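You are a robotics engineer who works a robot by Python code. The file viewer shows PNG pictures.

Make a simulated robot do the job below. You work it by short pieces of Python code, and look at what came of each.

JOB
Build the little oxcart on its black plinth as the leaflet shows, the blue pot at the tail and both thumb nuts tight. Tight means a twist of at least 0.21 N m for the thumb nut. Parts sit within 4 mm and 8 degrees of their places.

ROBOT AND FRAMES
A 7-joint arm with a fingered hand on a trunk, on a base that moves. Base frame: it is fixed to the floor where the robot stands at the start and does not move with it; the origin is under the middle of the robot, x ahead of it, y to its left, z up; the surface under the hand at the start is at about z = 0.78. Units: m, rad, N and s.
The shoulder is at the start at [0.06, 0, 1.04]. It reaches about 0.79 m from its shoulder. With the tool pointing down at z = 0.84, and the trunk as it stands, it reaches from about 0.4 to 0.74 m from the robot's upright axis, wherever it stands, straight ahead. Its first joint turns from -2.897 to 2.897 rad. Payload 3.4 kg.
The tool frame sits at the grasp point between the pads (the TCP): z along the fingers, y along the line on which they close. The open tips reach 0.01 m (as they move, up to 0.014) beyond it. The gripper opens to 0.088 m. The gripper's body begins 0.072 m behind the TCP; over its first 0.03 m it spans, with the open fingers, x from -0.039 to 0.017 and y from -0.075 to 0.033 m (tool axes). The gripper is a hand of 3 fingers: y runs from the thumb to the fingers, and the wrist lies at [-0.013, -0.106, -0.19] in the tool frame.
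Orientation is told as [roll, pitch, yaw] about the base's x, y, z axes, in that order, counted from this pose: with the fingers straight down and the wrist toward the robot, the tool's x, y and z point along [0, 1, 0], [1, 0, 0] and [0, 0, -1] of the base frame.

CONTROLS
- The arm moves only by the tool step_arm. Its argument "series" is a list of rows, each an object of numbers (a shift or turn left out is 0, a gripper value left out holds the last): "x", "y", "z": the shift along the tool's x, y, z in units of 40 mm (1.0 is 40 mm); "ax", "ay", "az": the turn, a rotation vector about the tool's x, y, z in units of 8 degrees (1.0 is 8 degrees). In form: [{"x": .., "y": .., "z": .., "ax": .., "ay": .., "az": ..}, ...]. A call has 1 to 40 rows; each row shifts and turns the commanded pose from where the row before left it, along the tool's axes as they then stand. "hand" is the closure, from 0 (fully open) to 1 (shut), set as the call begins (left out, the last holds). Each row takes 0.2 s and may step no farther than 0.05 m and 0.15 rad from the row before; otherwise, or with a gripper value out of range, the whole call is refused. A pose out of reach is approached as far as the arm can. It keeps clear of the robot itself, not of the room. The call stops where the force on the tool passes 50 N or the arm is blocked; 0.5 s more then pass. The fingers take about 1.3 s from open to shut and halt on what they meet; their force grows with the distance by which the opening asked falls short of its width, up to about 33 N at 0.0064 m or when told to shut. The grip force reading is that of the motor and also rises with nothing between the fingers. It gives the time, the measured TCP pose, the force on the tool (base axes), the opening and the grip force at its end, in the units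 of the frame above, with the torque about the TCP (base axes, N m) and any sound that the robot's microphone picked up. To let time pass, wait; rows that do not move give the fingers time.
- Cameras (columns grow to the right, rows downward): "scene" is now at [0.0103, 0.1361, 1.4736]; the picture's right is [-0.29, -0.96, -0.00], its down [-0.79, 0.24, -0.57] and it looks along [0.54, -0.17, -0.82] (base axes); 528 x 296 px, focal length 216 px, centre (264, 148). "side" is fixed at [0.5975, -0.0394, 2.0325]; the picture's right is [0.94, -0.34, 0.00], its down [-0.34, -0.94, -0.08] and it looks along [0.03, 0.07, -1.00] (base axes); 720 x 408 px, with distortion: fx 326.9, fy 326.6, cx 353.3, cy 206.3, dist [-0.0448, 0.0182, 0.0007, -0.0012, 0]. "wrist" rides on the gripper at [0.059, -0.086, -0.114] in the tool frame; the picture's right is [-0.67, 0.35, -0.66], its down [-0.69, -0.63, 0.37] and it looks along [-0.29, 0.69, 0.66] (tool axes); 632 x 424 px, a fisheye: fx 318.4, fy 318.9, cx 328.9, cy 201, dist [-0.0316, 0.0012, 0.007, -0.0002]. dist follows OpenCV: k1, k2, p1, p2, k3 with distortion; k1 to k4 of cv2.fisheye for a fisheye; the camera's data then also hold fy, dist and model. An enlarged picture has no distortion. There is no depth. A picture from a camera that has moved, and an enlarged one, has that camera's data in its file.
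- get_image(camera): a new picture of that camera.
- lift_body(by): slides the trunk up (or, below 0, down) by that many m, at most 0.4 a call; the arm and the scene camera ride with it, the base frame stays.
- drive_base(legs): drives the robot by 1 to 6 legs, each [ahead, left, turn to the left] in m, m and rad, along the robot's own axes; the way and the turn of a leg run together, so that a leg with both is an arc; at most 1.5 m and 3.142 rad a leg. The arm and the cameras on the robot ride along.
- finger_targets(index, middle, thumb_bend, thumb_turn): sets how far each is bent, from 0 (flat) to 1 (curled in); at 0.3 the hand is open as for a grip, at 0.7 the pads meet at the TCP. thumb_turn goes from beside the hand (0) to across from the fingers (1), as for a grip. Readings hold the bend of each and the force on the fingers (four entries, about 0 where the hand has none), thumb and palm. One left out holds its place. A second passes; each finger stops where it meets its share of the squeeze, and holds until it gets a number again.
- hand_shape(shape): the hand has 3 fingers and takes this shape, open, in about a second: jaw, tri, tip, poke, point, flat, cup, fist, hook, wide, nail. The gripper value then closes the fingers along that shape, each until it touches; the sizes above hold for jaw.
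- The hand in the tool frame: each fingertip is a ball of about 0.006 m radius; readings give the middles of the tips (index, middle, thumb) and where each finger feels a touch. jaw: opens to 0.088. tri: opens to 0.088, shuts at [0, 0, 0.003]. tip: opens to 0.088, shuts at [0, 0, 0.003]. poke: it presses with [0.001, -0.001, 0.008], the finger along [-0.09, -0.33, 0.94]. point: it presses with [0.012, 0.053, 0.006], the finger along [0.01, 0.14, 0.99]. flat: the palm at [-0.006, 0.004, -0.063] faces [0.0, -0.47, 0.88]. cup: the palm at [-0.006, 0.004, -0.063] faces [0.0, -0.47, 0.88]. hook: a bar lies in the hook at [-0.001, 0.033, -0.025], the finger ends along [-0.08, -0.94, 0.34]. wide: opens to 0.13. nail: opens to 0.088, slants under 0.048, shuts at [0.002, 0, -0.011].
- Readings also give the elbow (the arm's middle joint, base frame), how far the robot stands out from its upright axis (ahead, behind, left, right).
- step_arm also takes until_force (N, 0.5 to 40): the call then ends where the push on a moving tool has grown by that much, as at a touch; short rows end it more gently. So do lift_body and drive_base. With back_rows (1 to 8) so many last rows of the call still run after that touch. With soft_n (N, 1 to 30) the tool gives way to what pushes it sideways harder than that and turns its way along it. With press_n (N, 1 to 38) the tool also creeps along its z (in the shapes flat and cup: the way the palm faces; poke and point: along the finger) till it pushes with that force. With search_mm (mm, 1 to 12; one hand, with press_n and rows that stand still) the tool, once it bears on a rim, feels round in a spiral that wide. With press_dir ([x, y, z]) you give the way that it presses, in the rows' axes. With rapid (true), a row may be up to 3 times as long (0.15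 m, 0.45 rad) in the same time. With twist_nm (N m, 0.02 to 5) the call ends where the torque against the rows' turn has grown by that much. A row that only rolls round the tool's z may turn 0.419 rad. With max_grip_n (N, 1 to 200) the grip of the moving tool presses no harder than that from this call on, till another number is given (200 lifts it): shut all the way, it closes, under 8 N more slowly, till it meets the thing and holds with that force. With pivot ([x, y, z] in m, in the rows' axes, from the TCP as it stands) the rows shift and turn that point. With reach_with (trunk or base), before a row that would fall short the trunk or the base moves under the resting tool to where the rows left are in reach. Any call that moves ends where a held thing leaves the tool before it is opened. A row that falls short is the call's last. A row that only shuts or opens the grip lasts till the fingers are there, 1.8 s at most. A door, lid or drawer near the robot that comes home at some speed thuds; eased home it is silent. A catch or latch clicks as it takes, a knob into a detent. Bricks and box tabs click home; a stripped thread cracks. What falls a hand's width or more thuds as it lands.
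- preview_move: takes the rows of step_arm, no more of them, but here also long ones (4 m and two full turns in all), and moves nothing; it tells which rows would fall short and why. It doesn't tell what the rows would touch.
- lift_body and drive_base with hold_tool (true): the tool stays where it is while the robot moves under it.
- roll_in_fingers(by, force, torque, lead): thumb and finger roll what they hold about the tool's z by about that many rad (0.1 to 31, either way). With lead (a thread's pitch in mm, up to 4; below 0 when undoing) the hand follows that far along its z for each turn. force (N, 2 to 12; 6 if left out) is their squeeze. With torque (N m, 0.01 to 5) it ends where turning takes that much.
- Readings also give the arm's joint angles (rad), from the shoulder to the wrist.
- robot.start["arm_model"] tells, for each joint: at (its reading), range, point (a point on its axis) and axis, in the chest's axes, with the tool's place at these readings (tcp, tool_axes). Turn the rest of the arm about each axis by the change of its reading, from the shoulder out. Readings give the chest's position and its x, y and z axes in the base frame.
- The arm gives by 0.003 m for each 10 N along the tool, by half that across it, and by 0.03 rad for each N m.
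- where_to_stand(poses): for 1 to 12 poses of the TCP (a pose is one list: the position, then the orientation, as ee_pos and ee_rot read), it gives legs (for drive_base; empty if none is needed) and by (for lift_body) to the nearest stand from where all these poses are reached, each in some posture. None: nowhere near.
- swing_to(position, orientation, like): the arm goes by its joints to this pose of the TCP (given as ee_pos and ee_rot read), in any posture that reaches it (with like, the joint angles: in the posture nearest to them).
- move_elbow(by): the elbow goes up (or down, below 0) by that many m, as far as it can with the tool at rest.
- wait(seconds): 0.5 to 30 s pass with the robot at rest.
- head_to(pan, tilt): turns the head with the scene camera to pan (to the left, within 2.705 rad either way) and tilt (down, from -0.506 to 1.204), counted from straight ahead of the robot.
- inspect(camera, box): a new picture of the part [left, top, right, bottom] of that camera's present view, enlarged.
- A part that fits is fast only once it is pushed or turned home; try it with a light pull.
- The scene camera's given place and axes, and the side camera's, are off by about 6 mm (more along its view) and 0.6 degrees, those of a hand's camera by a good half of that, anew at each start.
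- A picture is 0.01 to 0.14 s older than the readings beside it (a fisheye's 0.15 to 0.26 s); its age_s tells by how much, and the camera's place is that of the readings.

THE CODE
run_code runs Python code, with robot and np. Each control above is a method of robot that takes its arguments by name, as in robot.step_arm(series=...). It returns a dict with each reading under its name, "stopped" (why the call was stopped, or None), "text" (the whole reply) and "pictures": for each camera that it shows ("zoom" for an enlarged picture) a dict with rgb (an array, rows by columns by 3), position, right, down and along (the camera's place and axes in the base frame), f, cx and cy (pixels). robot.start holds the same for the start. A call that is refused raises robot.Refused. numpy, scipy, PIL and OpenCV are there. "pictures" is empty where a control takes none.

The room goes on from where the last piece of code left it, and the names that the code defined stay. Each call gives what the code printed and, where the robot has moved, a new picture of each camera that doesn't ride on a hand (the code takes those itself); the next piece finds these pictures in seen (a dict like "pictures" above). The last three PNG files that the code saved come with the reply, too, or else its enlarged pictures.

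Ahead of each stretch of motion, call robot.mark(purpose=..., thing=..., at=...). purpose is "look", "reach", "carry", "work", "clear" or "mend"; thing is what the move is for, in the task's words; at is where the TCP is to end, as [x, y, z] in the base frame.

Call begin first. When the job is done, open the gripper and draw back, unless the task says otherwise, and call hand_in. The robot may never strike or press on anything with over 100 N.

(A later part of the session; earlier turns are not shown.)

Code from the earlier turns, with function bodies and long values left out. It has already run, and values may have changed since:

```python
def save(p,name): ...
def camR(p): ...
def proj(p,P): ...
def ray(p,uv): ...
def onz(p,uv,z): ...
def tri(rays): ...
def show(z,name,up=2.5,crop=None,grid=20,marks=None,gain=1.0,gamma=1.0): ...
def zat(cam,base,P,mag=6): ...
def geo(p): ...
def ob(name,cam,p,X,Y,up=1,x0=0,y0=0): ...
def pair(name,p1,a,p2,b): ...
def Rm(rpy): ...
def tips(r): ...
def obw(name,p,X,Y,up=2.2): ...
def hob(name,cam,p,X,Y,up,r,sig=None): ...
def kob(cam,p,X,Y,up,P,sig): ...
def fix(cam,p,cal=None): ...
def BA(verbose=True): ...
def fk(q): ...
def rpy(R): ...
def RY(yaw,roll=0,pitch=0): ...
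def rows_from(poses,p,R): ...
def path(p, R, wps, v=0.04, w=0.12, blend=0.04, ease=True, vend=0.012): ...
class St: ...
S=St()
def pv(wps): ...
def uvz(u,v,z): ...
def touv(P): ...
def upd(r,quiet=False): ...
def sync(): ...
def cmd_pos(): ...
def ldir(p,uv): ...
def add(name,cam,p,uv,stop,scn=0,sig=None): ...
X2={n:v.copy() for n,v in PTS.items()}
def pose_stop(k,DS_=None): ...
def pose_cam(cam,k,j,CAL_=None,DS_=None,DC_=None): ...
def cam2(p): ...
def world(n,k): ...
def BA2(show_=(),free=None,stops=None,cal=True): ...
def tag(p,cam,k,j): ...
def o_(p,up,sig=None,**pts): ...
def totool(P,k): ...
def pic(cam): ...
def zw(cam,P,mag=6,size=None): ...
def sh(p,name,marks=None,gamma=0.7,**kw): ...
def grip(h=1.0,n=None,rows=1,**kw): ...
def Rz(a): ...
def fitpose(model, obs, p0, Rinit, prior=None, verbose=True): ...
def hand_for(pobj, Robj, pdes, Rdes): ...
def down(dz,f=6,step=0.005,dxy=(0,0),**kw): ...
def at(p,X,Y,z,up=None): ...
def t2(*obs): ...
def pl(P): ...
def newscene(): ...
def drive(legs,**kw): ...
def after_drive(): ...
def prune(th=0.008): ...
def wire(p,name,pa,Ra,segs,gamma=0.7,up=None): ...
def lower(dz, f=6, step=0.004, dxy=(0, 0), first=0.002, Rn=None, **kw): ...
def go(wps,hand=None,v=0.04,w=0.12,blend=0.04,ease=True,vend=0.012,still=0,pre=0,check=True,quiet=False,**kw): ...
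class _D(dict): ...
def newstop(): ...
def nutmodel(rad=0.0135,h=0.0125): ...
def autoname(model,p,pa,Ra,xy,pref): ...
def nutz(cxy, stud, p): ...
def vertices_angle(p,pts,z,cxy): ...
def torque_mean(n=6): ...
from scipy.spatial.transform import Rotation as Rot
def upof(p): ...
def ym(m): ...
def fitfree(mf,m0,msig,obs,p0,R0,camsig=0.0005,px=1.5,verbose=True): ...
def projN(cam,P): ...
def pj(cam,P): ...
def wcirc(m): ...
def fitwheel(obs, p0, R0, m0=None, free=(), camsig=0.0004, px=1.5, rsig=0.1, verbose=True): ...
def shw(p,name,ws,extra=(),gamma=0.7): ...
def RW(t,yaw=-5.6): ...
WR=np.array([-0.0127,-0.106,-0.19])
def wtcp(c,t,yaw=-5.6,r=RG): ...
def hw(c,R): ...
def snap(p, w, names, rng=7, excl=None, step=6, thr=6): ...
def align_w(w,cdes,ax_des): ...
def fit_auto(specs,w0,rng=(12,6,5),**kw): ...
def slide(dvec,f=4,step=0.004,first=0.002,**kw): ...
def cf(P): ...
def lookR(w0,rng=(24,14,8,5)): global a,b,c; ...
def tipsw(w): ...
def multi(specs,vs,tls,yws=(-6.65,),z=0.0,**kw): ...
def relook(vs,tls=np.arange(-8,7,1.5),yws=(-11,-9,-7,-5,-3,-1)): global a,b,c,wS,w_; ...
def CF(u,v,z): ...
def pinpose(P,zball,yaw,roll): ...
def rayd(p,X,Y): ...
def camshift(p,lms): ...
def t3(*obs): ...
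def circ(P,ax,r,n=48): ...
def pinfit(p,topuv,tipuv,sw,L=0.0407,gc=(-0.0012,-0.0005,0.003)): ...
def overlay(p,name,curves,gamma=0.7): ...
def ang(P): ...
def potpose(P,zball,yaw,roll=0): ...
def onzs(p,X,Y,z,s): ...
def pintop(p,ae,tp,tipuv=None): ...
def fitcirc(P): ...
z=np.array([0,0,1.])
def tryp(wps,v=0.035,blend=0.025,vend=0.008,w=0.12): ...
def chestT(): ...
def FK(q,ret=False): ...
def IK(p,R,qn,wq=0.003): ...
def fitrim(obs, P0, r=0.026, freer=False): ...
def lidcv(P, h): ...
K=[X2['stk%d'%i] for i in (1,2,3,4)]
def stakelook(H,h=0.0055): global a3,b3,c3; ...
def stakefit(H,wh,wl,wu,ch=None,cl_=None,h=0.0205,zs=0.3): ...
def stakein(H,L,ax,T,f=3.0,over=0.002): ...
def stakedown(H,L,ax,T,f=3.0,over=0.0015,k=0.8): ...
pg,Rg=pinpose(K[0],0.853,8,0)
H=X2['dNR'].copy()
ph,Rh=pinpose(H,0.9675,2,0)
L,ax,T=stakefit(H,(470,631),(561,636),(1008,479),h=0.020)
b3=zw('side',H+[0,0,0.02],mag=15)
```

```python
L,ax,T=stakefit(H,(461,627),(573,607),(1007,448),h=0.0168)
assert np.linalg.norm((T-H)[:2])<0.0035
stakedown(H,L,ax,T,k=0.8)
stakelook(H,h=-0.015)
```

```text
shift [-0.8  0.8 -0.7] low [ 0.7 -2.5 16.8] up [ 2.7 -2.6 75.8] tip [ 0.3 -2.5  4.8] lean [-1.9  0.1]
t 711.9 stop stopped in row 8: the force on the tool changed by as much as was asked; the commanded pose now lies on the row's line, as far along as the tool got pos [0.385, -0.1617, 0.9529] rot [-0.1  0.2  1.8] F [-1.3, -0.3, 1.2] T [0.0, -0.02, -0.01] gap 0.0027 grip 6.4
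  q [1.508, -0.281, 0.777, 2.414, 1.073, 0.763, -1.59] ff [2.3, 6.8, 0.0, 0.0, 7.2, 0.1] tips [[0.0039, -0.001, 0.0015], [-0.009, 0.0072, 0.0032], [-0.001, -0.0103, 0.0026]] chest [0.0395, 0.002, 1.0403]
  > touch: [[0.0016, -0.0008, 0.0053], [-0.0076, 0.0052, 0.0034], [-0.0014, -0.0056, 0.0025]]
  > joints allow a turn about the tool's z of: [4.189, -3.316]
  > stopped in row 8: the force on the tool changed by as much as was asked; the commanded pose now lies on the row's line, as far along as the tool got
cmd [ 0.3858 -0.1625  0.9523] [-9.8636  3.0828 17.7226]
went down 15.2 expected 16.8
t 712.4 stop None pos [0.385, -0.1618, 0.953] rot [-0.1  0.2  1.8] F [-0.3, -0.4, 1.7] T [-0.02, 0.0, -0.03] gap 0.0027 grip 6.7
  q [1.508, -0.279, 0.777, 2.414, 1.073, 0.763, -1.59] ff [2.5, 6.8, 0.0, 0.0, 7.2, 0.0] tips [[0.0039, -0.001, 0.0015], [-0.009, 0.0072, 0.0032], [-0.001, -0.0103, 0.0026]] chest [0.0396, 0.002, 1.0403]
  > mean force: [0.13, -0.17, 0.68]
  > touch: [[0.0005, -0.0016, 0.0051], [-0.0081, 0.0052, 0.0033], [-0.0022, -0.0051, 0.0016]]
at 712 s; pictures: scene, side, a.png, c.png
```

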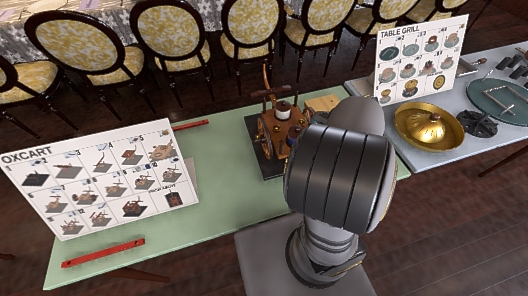

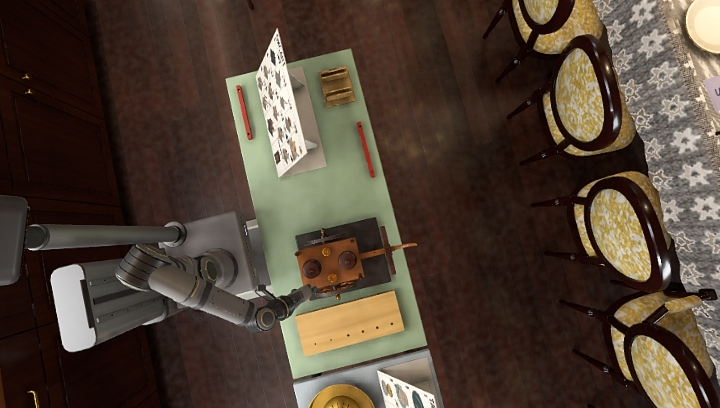

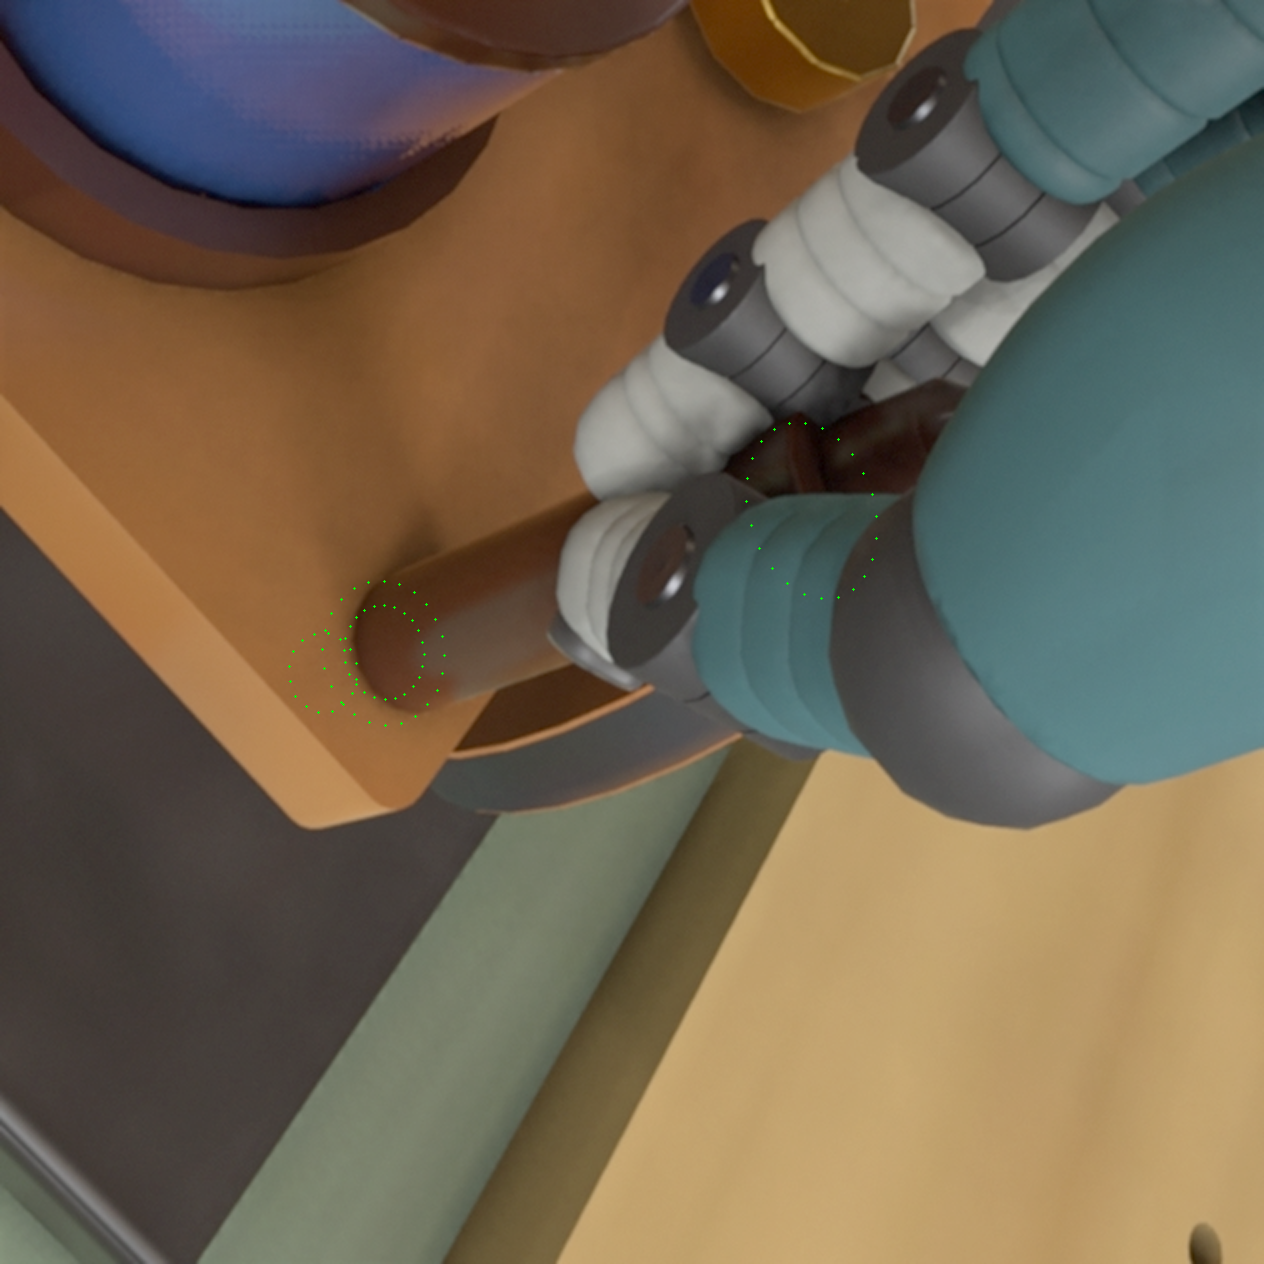

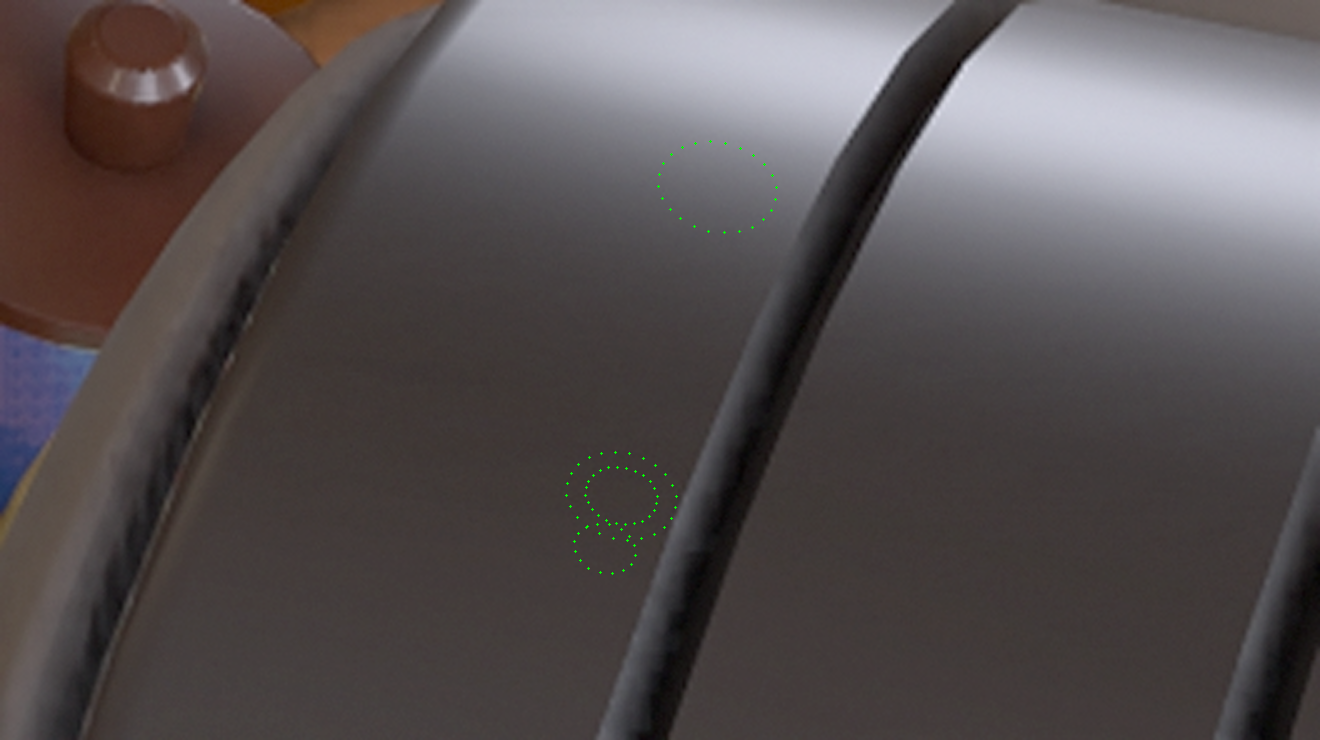

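```python
import inspect as _i
print(S.p, rpy(S.R), S.r.keys())
print(X2.keys())
```

```text
[ 0.3858 -0.1625  0.9523] [-0.1722  0.0538  0.3093] dict_keys(['stopped', 'text', 'time_s', 'ee_pos', 'ee_rot', 'contact_force', 'mean force', 'torque', 'finger_gap', 'grip_force', 'shape', 'bend', 'finger forces', 'fingertips', 'touch', 'joint angles', 'elbow', 'trunk travel left (down, up)', 'robot x, y, heading', 'stands out', 'chest position', 'chest axes', 'head pan, tilt', 'pictures'])
dict_keys(['studL_top', 'studR_top', 'post_top', 'post_sh', 'pl_FL', 'pl_FR', 'blk_NL', 'blk_NR', 'blk_FR', 'ax_hL', 'ax_hR', 'ax_pin', 'ax_lL', 'ax_lR', 'pole_hF', 'pole_peg', 'pole_tip', 'leaf_NR', 'bed_NL', 'bed_NR', 'bed_FL', 'bed_FR', 'bed_hL', 'bed_hR', 'leafbase_FR', 'nutF', 'lidF', 'lidN', 'pinF', 'stk1', 'stk2', 'stk3', 'stk4', 'nutN', 'pinN', 'pole_hR', 'pl_NR', 'rail2_hR', 'rail2_hL', 'yoke_h', 'wheel1_hub', 'rail1_hL', 'rail1_hR', 'leaf_TR', 'leaf_NL', 'white', 'blue', 'ringN', 'ringF', 'T_screw1', 'T_screw2', 'T_open0', 'T_open1', 'T_open2', 'notch', 'holeL', 'holeR', 'cNL', 'cNR', 'cFL', 'cFR', 'cpeg', 'cringN', 'cringF', 'studR_base', 'T_nut1', 'studL_base', 'dNL', 'dNR', 'dFL', 'dFR', 'dhL', 'dpeg', 'dstL', 'T_screw3', 'dhR', 'dstL_base', 'T_ptop'])
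at 712 s; pictures: none, as the robot has not moved
```

```python
robot.mark(purpose='clear',thing='stake',at=[float(v) for v in S.p+[0,0,0.075]])
grip(0.68,rows=1)
go([(S.p+[0,0,0.075],None)],v=0.025,vend=0.008)
upd(robot.wait(seconds=0.5)); newstop()
H=X2['dNR']
a3=zw('wrist',H+[0,0,0.04],size=170); c3=zw('scene',H+[0,0,0.035],mag=8); b3=zw('side',H+[0,0,0.04],mag=12)
cs=[circ(H,z,0.0065,24),circ(H+[0,0,0.059],z,0.0065,24),circ(H+[0,0,0.0725],z,0.0033,24)]
overlay(a3,'a.png',cs); overlay(c3,'c.png',cs); overlay(b3,'b.png',cs)
```

```text
t 714.0 stop None pos [0.3851, -0.1617, 0.9527] rot [-0.1  0.2  1.8] F [0.9, 0.4, -0.3] T [-0.05, 0.01, 0.01] gap 0.027 grip 0.0
  q [1.508, -0.279, 0.778, 2.414, 1.073, 0.761, -1.592] ff [0.1, 0.0, 0.0, 0.0, 0.1, 0.0] tips [[0.0046, 0.0202, 0.0021], [-0.0097, 0.02, 0.0036], [0.0002, -0.0212, 0.0031]] chest [0.0396, 0.002, 1.0403]
  > mean force: [-0.21, -0.26, 0.28]
  > joints allow a turn about the tool's z of: [4.189, -3.316]
t 715.5 stop None pos [0.384, -0.1624, 1.0267] rot [-0.2  0.2  1.8] F [0.1, -0.6, -0.3] T [0.0, -0.02, 0.0] gap 0.0273 grip 0.1
  q [1.517, -0.456, 0.693, 2.267, 0.97, 1.033, -1.393] ff [0.0, 0.0, 0.0, 0.0, 0.1, 0.1] tips [[0.0046, 0.0202, 0.0021], [-0.0097, 0.02, 0.0036], [0.0002, -0.0212, 0.0031]] chest [0.0396, 0.0021, 1.0401]
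  > joints allow a turn about the tool's z of: [3.84, -2.967]
t 716.0 stop None pos [0.384, -0.1624, 1.0264] rot [-0.1  0.2  1.8] F [-0.7, 0.9, 0.5] T [0.01, -0.01, 0.01] gap 0.0273 grip 0.0
  q [1.517, -0.454, 0.693, 2.267, 0.97, 1.033, -1.393] ff [0.0, 0.0, 0.1, 0.0, 0.0, 0.1] tips [[0.0046, 0.0202, 0.0021], [-0.0097, 0.02, 0.0036], [0.0002, -0.0212, 0.0031]] chest [0.0396, 0.0021, 1.0402]
  > mean force: [-0.18, 0.09, 0.1]
at 716 s; pictures: scene, side, a.png, c.png, b.png
```

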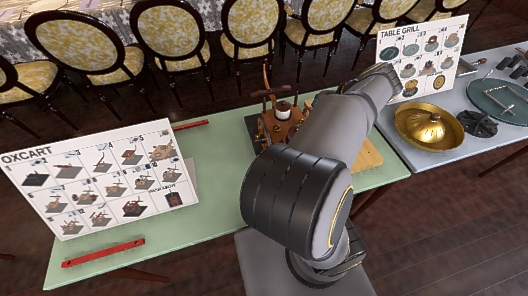

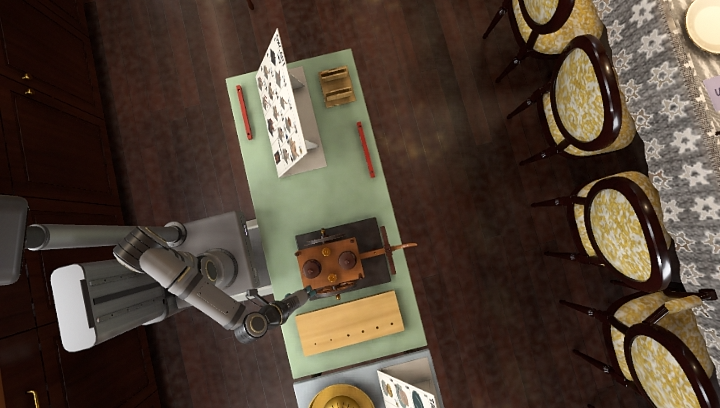

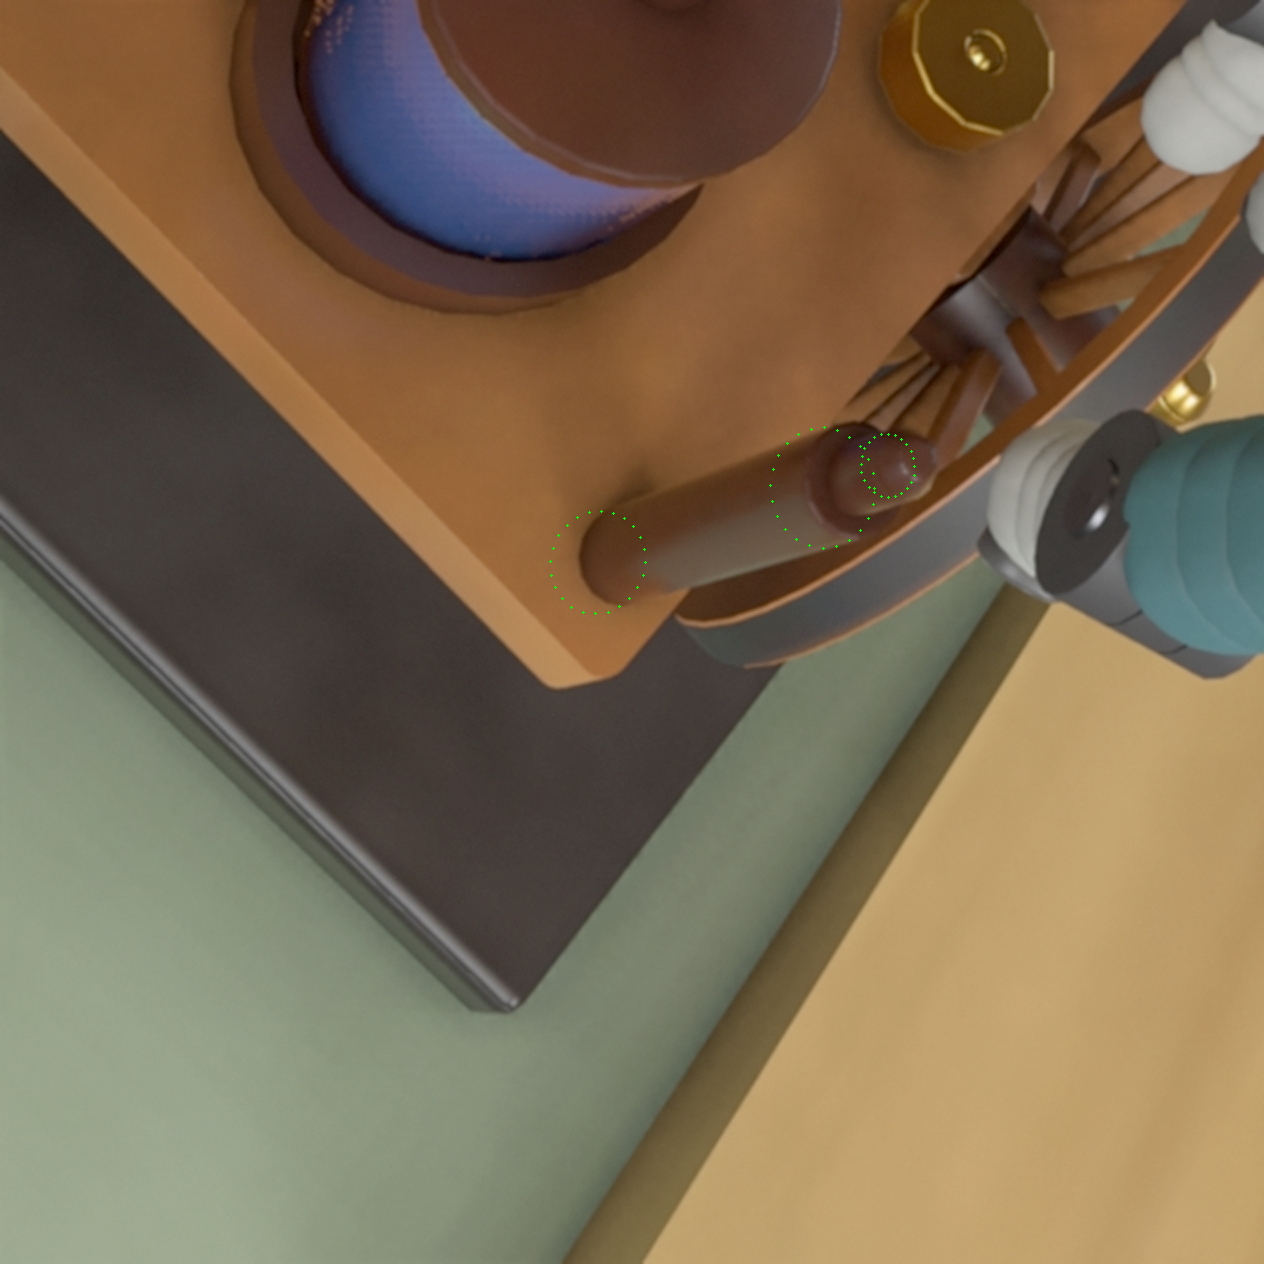

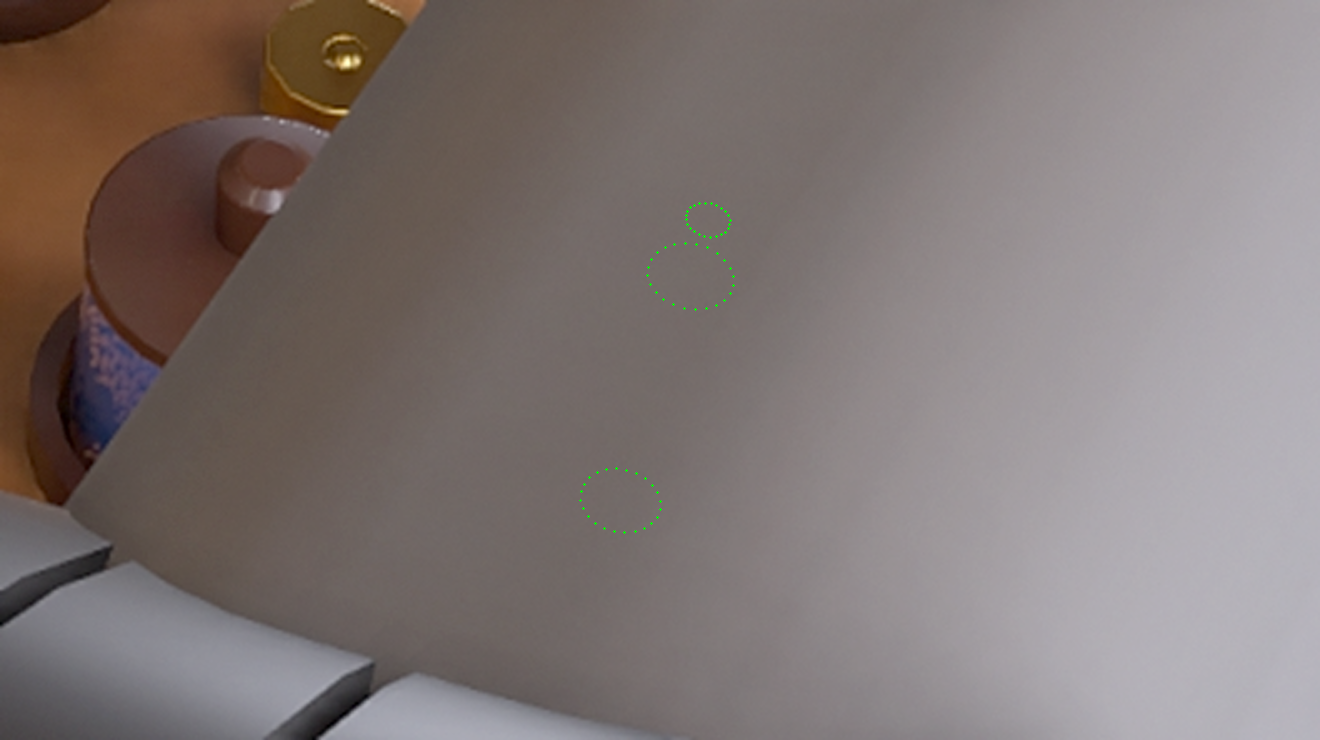

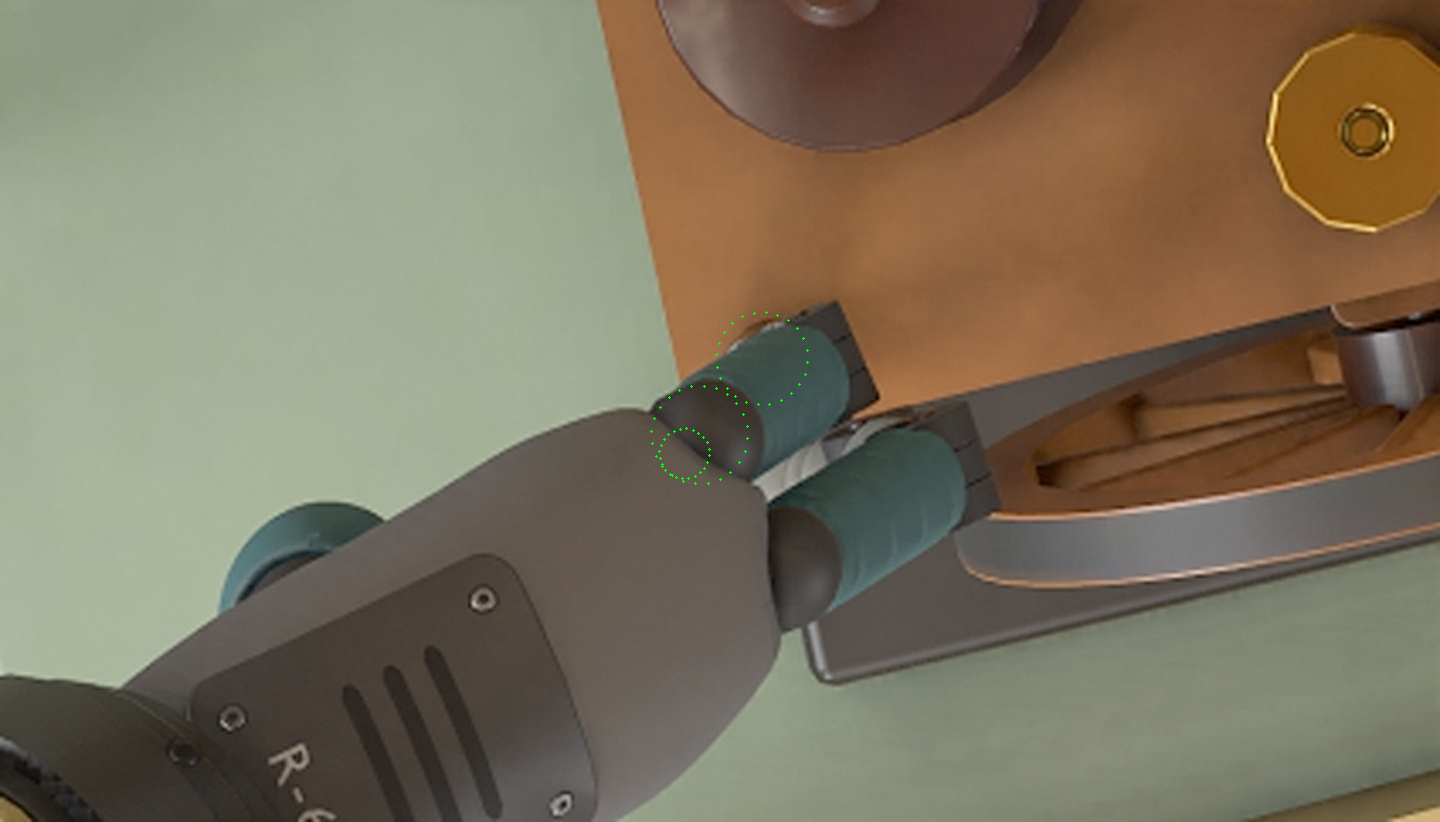

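```python
pz=robot.inspect(camera='scene',box=[55,180,130,230])['pictures']['zoom']
from PIL import Image
Image.fromarray(pz['rgb']).resize((pz['rgb'].shape[1]*2,pz['rgb'].shape[0]*2),Image.LANCZOS).save('a.png')
r1=zw('scene',(X2['rail1_hL']+X2['rail1_hR'])/2,mag=5)
sh(r1,'b.png',[X2['rail1_hL'],X2['rail1_hR']])
r2=zw('side',(X2['rail2_hL']+X2['rail2_hR'])/2,mag=6)
sh(r2,'c.png',[X2['rail2_hL'],X2['rail2_hR']])
print(X2['rail1_hL'],X2['rail1_hR'],X2['rail2_hL'],X2['rail2_hR'])
```

```text
[0.3579 0.6331 0.7942] [0.3394 0.4501 0.7943] [0.7548 0.3303 0.7941] [0.7367 0.1471 0.7941]
at 716 s; pictures: a.png, b.png, c.png
```

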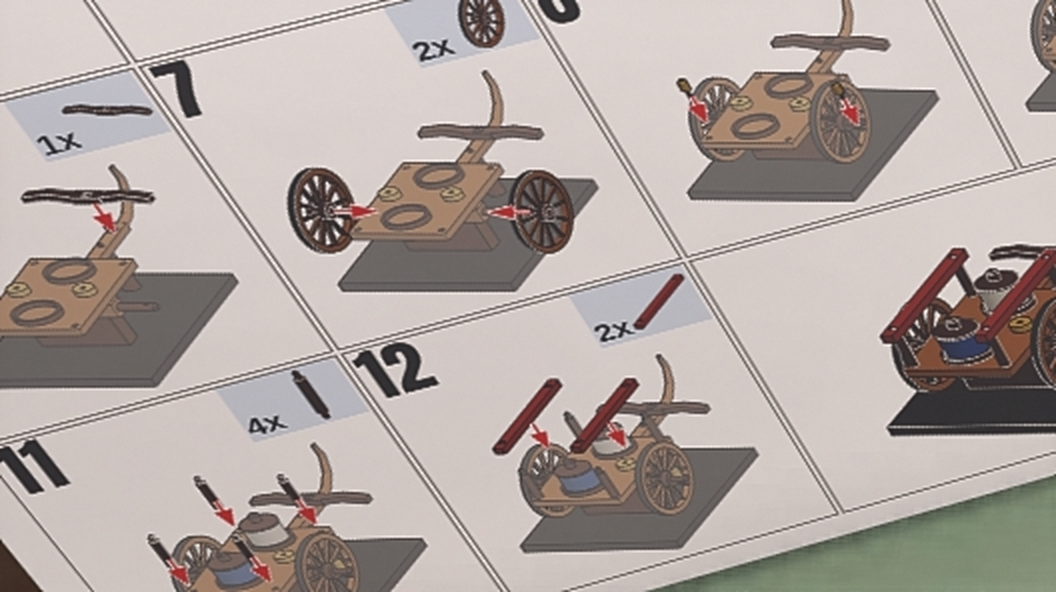

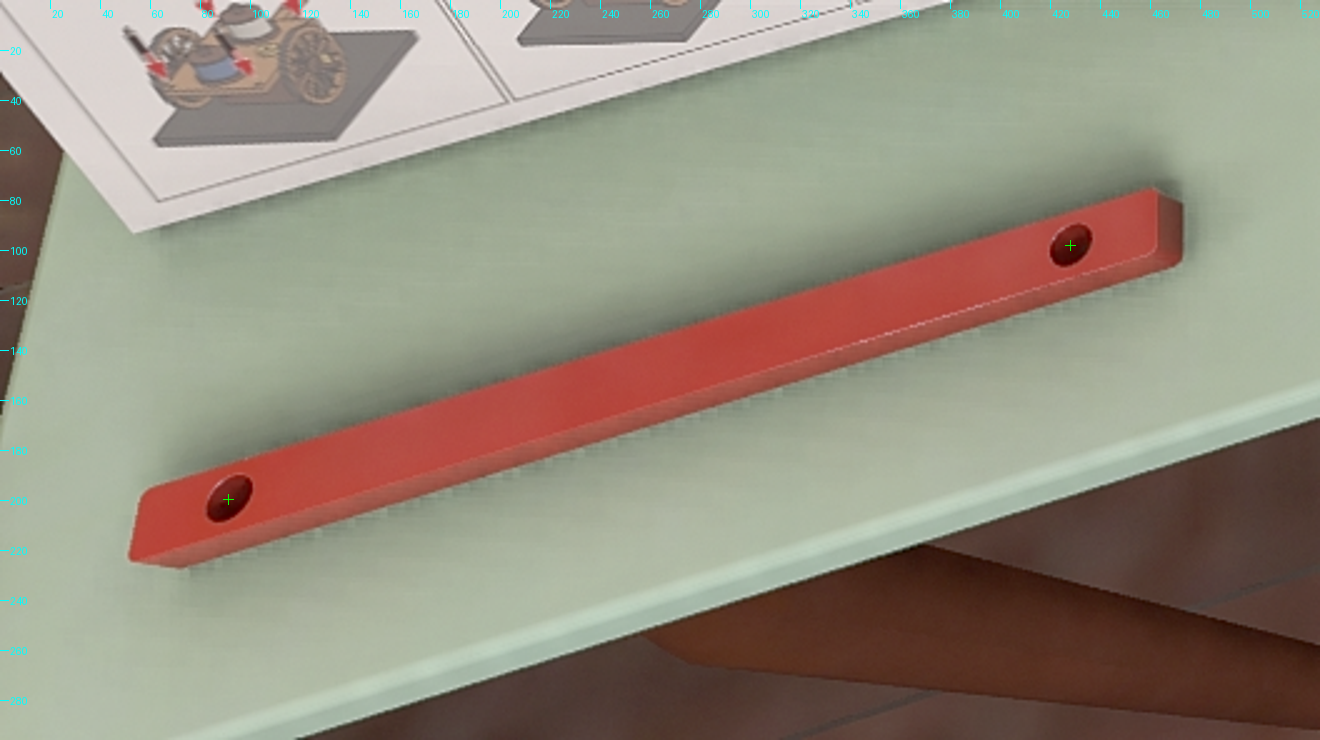

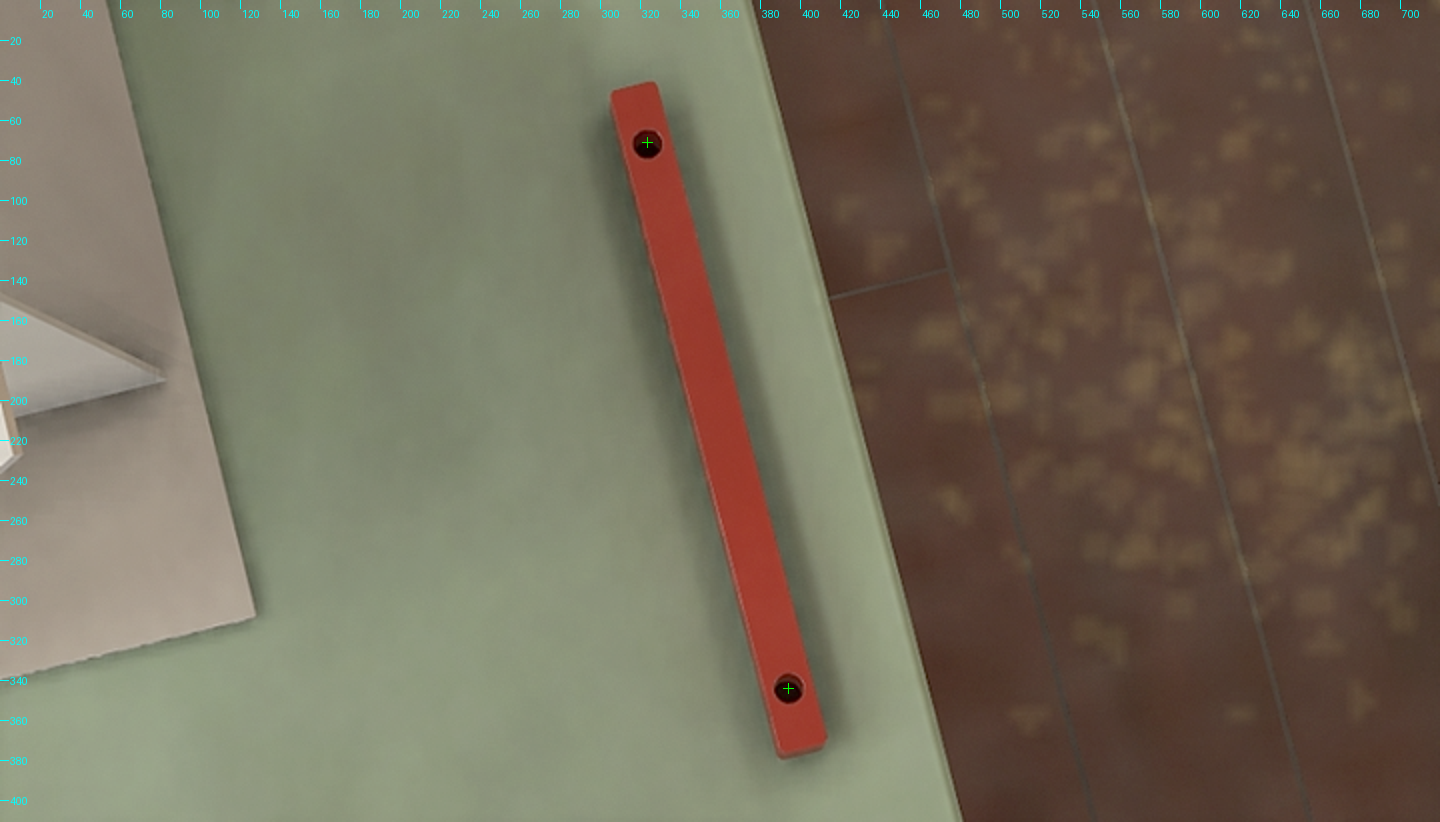

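```python
print(S.r['stands out'],S.r['elbow'],S.r['trunk travel left (down, up)'],S.r['head pan, tilt'])
for j in robot.start['arm_model']['joints'] if 'joints' in robot.start['arm_model'] else []: print(j)
print(robot.start['arm_model'] if 'joints' not in robot.start['arm_model'] else '')
for X,Y in ((611,92),(655,82),(827,742),(781,758)): print(np.round(at(r2,X,Y,0.794),4))
print(np.linalg.norm(at(r2,633,143,0.794)-at(r2,662,143,0.794)))
```

```text
[0.412, 0.27, 0.251, 0.263] [0.1264, 0.0872, 1.2868] [-0.513, 0.077] [-0.297, 0.967]
{'at': [-0.20577, -0.46618, -1.15593, 1.77552, 0.11205, 1.1863, -1.01316], 'range': [[-2.86234, 2.86234], [-1.46608, 2.05949], [-2.56563, 2.56563], [0.03491, 2.56563], [-2.86234, 2.86234], [-2.00713, 2.00713], [-3.00197, 3.00197]], 'point': [[0.0608, -0.0001, -0.1532], [0.061, -0.0001, 0.0003], [0.0267, -0.0073, 0.0701], [-0.0349, -0.0522, 0.2392], [0.0156, -0.1392, 0.2699], [0.146, -0.3053, 0.2689], [0.1881, -0.3053, 0.2129]], 'axis': [[-0.0009, 0.0001, -1.0], [-0.2043, 0.9789, 0.0003], [-0.4391, -0.0919, 0.8937], [0.7184, 0.5615, 0.4107], [0.6176, -0.7865, -0.0049], [0.6781, 0.5292, 0.51], [0.6011, 0.0001, -0.7992]], 'slides': [False, False, False, False, False, False, False], 'tcp': [0.2517, -0.2926, 0.079], 'tool_axes': [[-0.0001, 1.0, 0.0], [1.0, 0.0001, -0.0009], [-0.0009, 0.0, -1.0]]}
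[0.7494 0.3501 0.794 ]
[0.764  0.3484 0.794 ]
[0.7425 0.1266 0.794 ]
[0.7269 0.1268 0.794 ]
0.009389104005054924
at 716 s; pictures: none, as the robot has not moved
```

```python
LA=np.array([0.393,0.249,0.785]); LB=np.array([0.436,0.666,0.785]); LC=np.array([0.583,0.65,1.045]); LD=np.array([0.543,0.234,1.045])
g=np.linspace(0,1,45); LEAF=np.array([(LA*(1-s)+LB*s)*(1-t)+(LD*(1-s)+LC*s)*t for s in g for t in g])
def clear_leaf(q):
    p,R,P=FK(q,True); wr=p+R@WR; el=P[3]; out={}
    def seg(a,b,r):
        t=np.clip(((LEAF-a)@(b-a))/((b-a)@(b-a)+1e-12),0,1); return np.linalg.norm(LEAF-(a+t[:,None]*(b-a)),axis=1).min()-r
    out['fore']=seg(el,wr,0.05); out['hand']=seg(wr,p+R@[-0.01,-0.02,-0.06],0.042); out['cam']=seg(p+R@[0.063,-0.096,-0.124],p+R@[0.0631,-0.096,-0.124],0.032)
    out['fing']=min(seg(p+R@[0,0.045,-0.03],p+R@[0,0.02,0.003],0.016),seg(p+R@[0,0.045,-0.03],p+R@[0,0.01,-0.08],0.02))
    return {k:round(v,3) for k,v in out.items()},np.round(el,3)
TIPS=np.array([[0.0046,0.0138,0.0024],[-0.0097,0.0138,0.0036],[0.0002,-0.0138,0.0031]])
def railpose(C,yaw,roll,pitch,hmin=0.7877):
    R=RY(yaw,roll,pitch); T=TIPS@R.T; m=(T[0]+T[1])/4+T[2]/2
    p=np.array([C[0]-m[0],C[1]-m[1],hmin-T[:,2].min()]); return p,R,np.round(p[2]+T[:,2],4)
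C2=(X2['rail2_hL']+X2['rail2_hR'])/2; C1=(X2['rail1_hL']+X2['rail1_hR'])/2
e=X2['rail2_hL']-X2['rail2_hR']; y2=np.degrees(np.arctan2(-e[0],e[1])); e=X2['rail1_hL']-X2['rail1_hR']; y1=np.degrees(np.arctan2(-e[0],e[1])); print(y2,y1)
q0=np.array(S.r['joint angles']); SH=np.array([0.099,-0.005,1.04])
def simq(wps,q,p0=None,R0=None,v=0.03):
    ps=path(S.p if p0 is None else p0,S.R if R0 is None else R0,[(np.array(a,float),b) for a,b in wps],v,0.12,0.04,False,0.012); qs=[]
    for p,R in ps:
        q,e=IK(p,R,q,0.01); qs.append((q,e))
    return qs
for roll,pitch in ((15,-5),(15,-8),(18,-4),(18,-6),(20,-3),(20,-5),(24,-2)):
    p,R,h=railpose(C2,y2,roll,pitch)
    wps=[((0.60,0.0,1.02),RY(y2,roll*0.7,pitch)),(p+[-0.01,-0.06,0.09],R),(p+[0,0,0.035],R),(p,R)]
    qs=simq(wps,q0)
    print(roll,pitch,'dist',round(np.linalg.norm(p+R@WR-SH),4),h,clear_leaf(qs[-1][0]),np.round(qs[-1][0],2),round(qs[-1][1],4))
    tryp(wps,v=0.045,blend=0.04)
```

```text
-5.641695240349679 -5.781789581259723
15 -5 dist 0.5604 [0.7925 0.7877 0.7883] ({'fore': np.float64(0.015), 'hand': np.float64(0.074), 'cam': np.float64(0.112), 'fing': np.float64(0.244)}, array([0.323, 0.136, 1.046])) [ 2.38 -1.47  2.24  0.72  1.14  0.47  0.14] 0.0002
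18 every row is in reach
15 -8 dist 0.5534 [0.7933 0.7885 0.7877] ({'fore': np.float64(0.01), 'hand': np.float64(0.07), 'cam': np.float64(0.109), 'fing': np.float64(0.241)}, array([0.314, 0.148, 1.048])) [ 2.32 -1.47  2.19  0.81  1.31  0.41  0.02] 0.0001
18 every row is in reach
18 -4 dist 0.5593 [0.7932 0.7877 0.7893] ({'fore': np.float64(0.023), 'hand': np.float64(0.08), 'cam': np.float64(0.112), 'fing': np.float64(0.246)}, array([0.324, 0.133, 1.047])) [ 2.39 -1.47  2.23  0.73  1.28  0.49  0.04] 0.0001
18 every row is in reach
18 -6 dist 0.5547 [0.7932 0.7877 0.7883] ({'fore': np.float64(0.02), 'hand': np.float64(0.078), 'cam': np.float64(0.11), 'fing': np.float64(0.244)}, array([0.319, 0.142, 1.048])) [ 2.35 -1.47  2.2   0.79  1.39  0.45 -0.04] 0.0
18 every row is in reach
20 -3 dist 0.5596 [0.7937 0.7877 0.7901] ({'fore': np.float64(0.029), 'hand': np.float64(0.085), 'cam': np.float64(0.112), 'fing': np.float64(0.247)}, array([0.326, 0.13 , 1.047])) [ 2.41 -1.47  2.24  0.73  1.34  0.51  0.  ] 0.0001
18 every row is in reach
20 -5 dist 0.5549 [0.7937 0.7877 0.7891] ({'fore': np.float64(0.025), 'hand': np.float64(0.083), 'cam': np.float64(0.11), 'fing': np.float64(0.245)}, array([0.321, 0.138, 1.048])) [ 2.37 -1.46  2.21  0.79  1.45  0.47 -0.09] 0.0
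18 every row is in reach
24 -2 dist 0.5581 [0.7946 0.7877 0.7912] ({'fore': np.float64(0.038), 'hand': np.float64(0.095), 'cam': np.float64(0.113), 'fing': np.float64(0.249)}, array([0.328, 0.126, 1.048])) [ 2.43 -1.46  2.25  0.75  1.48  0.53 -0.1 ] 0.0
18 every row is in reach
at 716 s; pictures: scene, side
```

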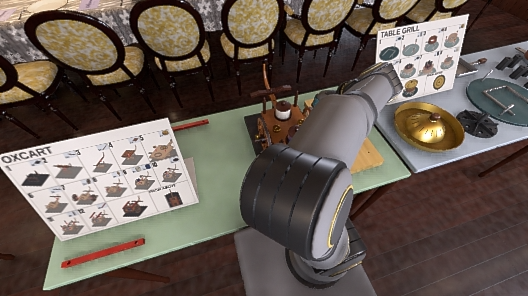

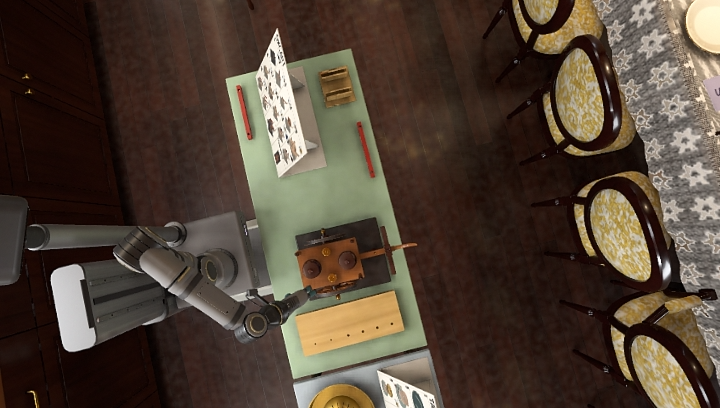

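```python
p,R,h=railpose(C2,y2,20,-5)
wps=[((0.60,0.0,1.02),RY(y2,14,-5)),(p+[-0.01,-0.06,0.09],R),(p+[0,0,0.035],R),(p,R)]
ps=path(S.p,S.R,[(np.array(a,float),b) for a,b in wps],0.045,0.12,0.04,True,0.012)
r=robot.preview_move(series=rows_from(ps,S.p,S.R)); print(r['text']); print(r.keys())
def swivel(p,R,q,n=14,step=0.12):
    out=[]
    for sg in (-1,1):
        qq=q.copy(); prev=None
        for i in range(n):
            J=np.array([np.r_[FK(qq+1e-4*e)[0]-FK(qq)[0],Rot.from_matrix(FK(qq+1e-4*e)[1]@FK(qq)[1].T).as_rotvec()] for e in np.eye(7)]).T
            nv=np.linalg.svd(J)[2][-1]
            if prev is None: nv=nv*sg*np.sign(nv[2])
            elif nv@prev<0: nv=-nv
            prev=nv; qq,e=IK(p,R,qq+step*nv,0.003); out.append((sg*(i+1),qq,e))
    return sorted(out,key=lambda t:t[0])
q=simq(wps,q0)[-1][0]
for i,qq,e in swivel(p,R,q,n=16,step=0.25)[::2]:
    c,el=clear_leaf(qq); print(i,np.round(qq,2),round(e,4),float(c['fore']),el)
```

```text
every row is in reach
fingertips at the last pose, as now bent (base frame): [[0.765, 0.242, 0.794], [0.765, 0.228, 0.789], [0.725, 0.242, 0.789]]
dict_keys(['stopped', 'text', 'every row is in reach', 'fingertips at the last pose, as now bent (base frame)', 'pictures'])
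-16 [ 2.37 -1.47  2.2   0.79  1.46  0.47 -0.09] 0.0 0.025 [0.321 0.139 1.048]
-14 [ 2.37 -1.47  2.2   0.79  1.46  0.47 -0.09] 0.0 0.025 [0.321 0.139 1.048]
-12 [ 2.37 -1.47  2.2   0.79  1.46  0.47 -0.09] 0.0 0.025 [0.321 0.139 1.048]
-10 [ 2.37 -1.47  2.2   0.79  1.46  0.47 -0.09] 0.0 0.025 [0.321 0.139 1.048]
-8 [ 2.37 -1.47  2.2   0.79  1.46  0.47 -0.09] 0.0 0.025 [0.321 0.139 1.048]
-6 [ 2.37 -1.47  2.2   0.79  1.46  0.47 -0.09] 0.0 0.025 [0.321 0.139 1.048]
-4 [ 2.37 -1.47  2.2   0.79  1.46  0.47 -0.09] 0.0 0.025 [0.321 0.139 1.048]
-2 [ 2.37 -1.47  2.2   0.79  1.46  0.47 -0.09] 0.0 0.025 [0.321 0.139 1.048]
1 [ 2.41 -1.41  2.36  0.79  1.28  0.42 -0.06] 0.0 0.027 [0.325 0.131 1.057]
3 [ 2.48 -1.36  2.57  0.79  1.    0.35  0.02] 0.0 0.031 [0.331 0.12  1.067]
5 [ 2.48 -1.36  2.57  0.79  1.    0.35  0.02] 0.0 0.031 [0.331 0.12  1.067]
7 [ 2.48 -1.36  2.57  0.79  1.    0.35  0.02] 0.0 0.031 [0.331 0.12  1.067]
9 [ 2.48 -1.36  2.57  0.79  1.    0.35  0.02] 0.0 0.031 [0.331 0.12  1.067]
11 [ 2.48 -1.36  2.57  0.79  1.    0.35  0.02] 0.0 0.031 [0.331 0.12  1.067]
13 [ 2.48 -1.36  2.57  0.79  1.    0.35  0.02] 0.0 0.031 [0.331 0.12  1.067]
15 [ 2.48 -1.36  2.57  0.79  1.    0.35  0.02] 0.0 0.031 [0.331 0.12  1.067]
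at 716 s; pictures: scene, side
```

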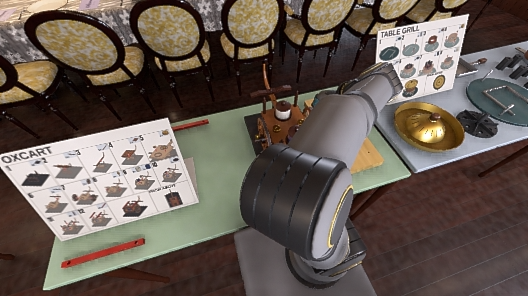

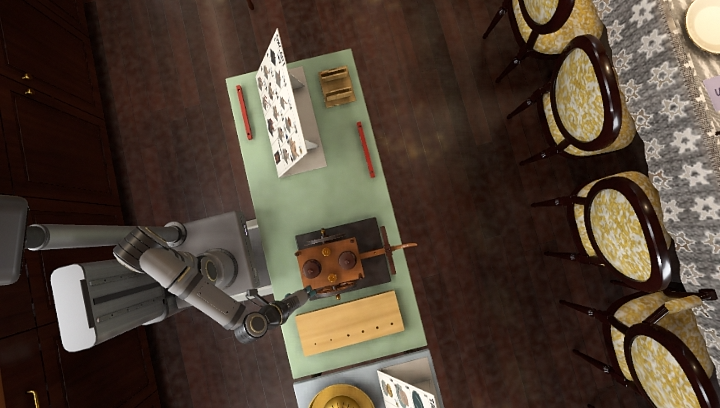

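```python
p2,R2,h=railpose(C2,y2,18,-6)
CL=(X2['dNL']+X2['dFL'])/2; CR=(X2['dNR']+X2['dFR'])/2; print(CL,CR)
def placepose(p,R,C,ypick,Cd,yaw,zrail):
    D=Rz(yaw-ypick); Co=np.array([C[0],C[1],0.780])
    return np.array([Cd[0],Cd[1],zrail])+D@(p-Co),D@R
def prevlong(wps):
    ps=path(S.p,S.R,[(np.array(a,float),b) for a,b in wps],0.08,0.25,0.03,False,0.012)
    print(len(ps),robot.preview_move(series=rows_from(ps,S.p,S.R))['text'].split('\nfingertips')[0][:400])
w1=[((0.60,0.0,1.03),RY(y2,13,-6)),(p2+[-0.01,-0.05,0.09],R2),(p2+[0,0,0.03],R2),(p2,R2)]
qs=simq(w1,q0); print([float(clear_leaf(q)[0]['fore']) for q,e in qs[-10:]])
for Cd,nm in ((CR,'right'),(CL,'left')):
  for yaw in (-97.15,82.85):
    pp,Rp=placepose(p2,R2,C2,y2,Cd,yaw,0.9625)
    Rm_=Rz((yaw-y2)*0.4)@R2
    w2=[(p2+[0,-0.005,0.05],R2),((0.68,0.08,1.02),Rz((yaw-y2)*0.1)@R2),(pp+[0.03,0.03,0.07],Rp),(pp+[0,0,0.02],Rp),(pp,Rp)]
    q2s=simq(w2,qs[-1][0],p2,R2); q=q2s[-1][0]
    print(nm,yaw,np.round(q,2),'maxerr',round(max(e for _,e in q2s),4),'dist',round(np.linalg.norm(pp+Rp@WR-SH),3),'elbow',clear_leaf(q)[1],'min leaf',min(min(clear_leaf(a)[0].values()) for a,_ in q2s))
    prevlong(w1+w2)
```

```text
[ 0.4883 -0.06    0.9034] [ 0.4736 -0.179   0.9035]
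[0.172, 0.147, 0.123, 0.1, 0.078, 0.058, 0.04, 0.026, 0.018, 0.02]
right -97.15 [ 1.92 -1.29  1.35  2.14  0.93  0.84  0.84] maxerr 0.0 dist 0.338 elbow [0.237 0.206 1.119] min leaf 0.018
19 every row is in reach
right 82.85 [ 2.86 -1.01  1.78  1.37  1.22  2.01 -2.41] maxerr 0.314 dist 0.536 elbow [0.327 0.005 1.172] min leaf 0.018
19 every row is in reach
left -97.15 [ 1.66 -1.45  1.31  2.06  0.84  1.1   1.16] maxerr 0.0 dist 0.358 elbow [0.18  0.243 1.08 ] min leaf 0.018
19 every row is in reach
left 82.85 [ 2.86 -0.84  2.2   1.34  1.12  1.98 -2.1 ] maxerr 0.0253 dist 0.492 elbow [0.309 0.007 1.199] min leaf 0.018
19 every row is in reach
at 716 s; pictures: scene, side
```

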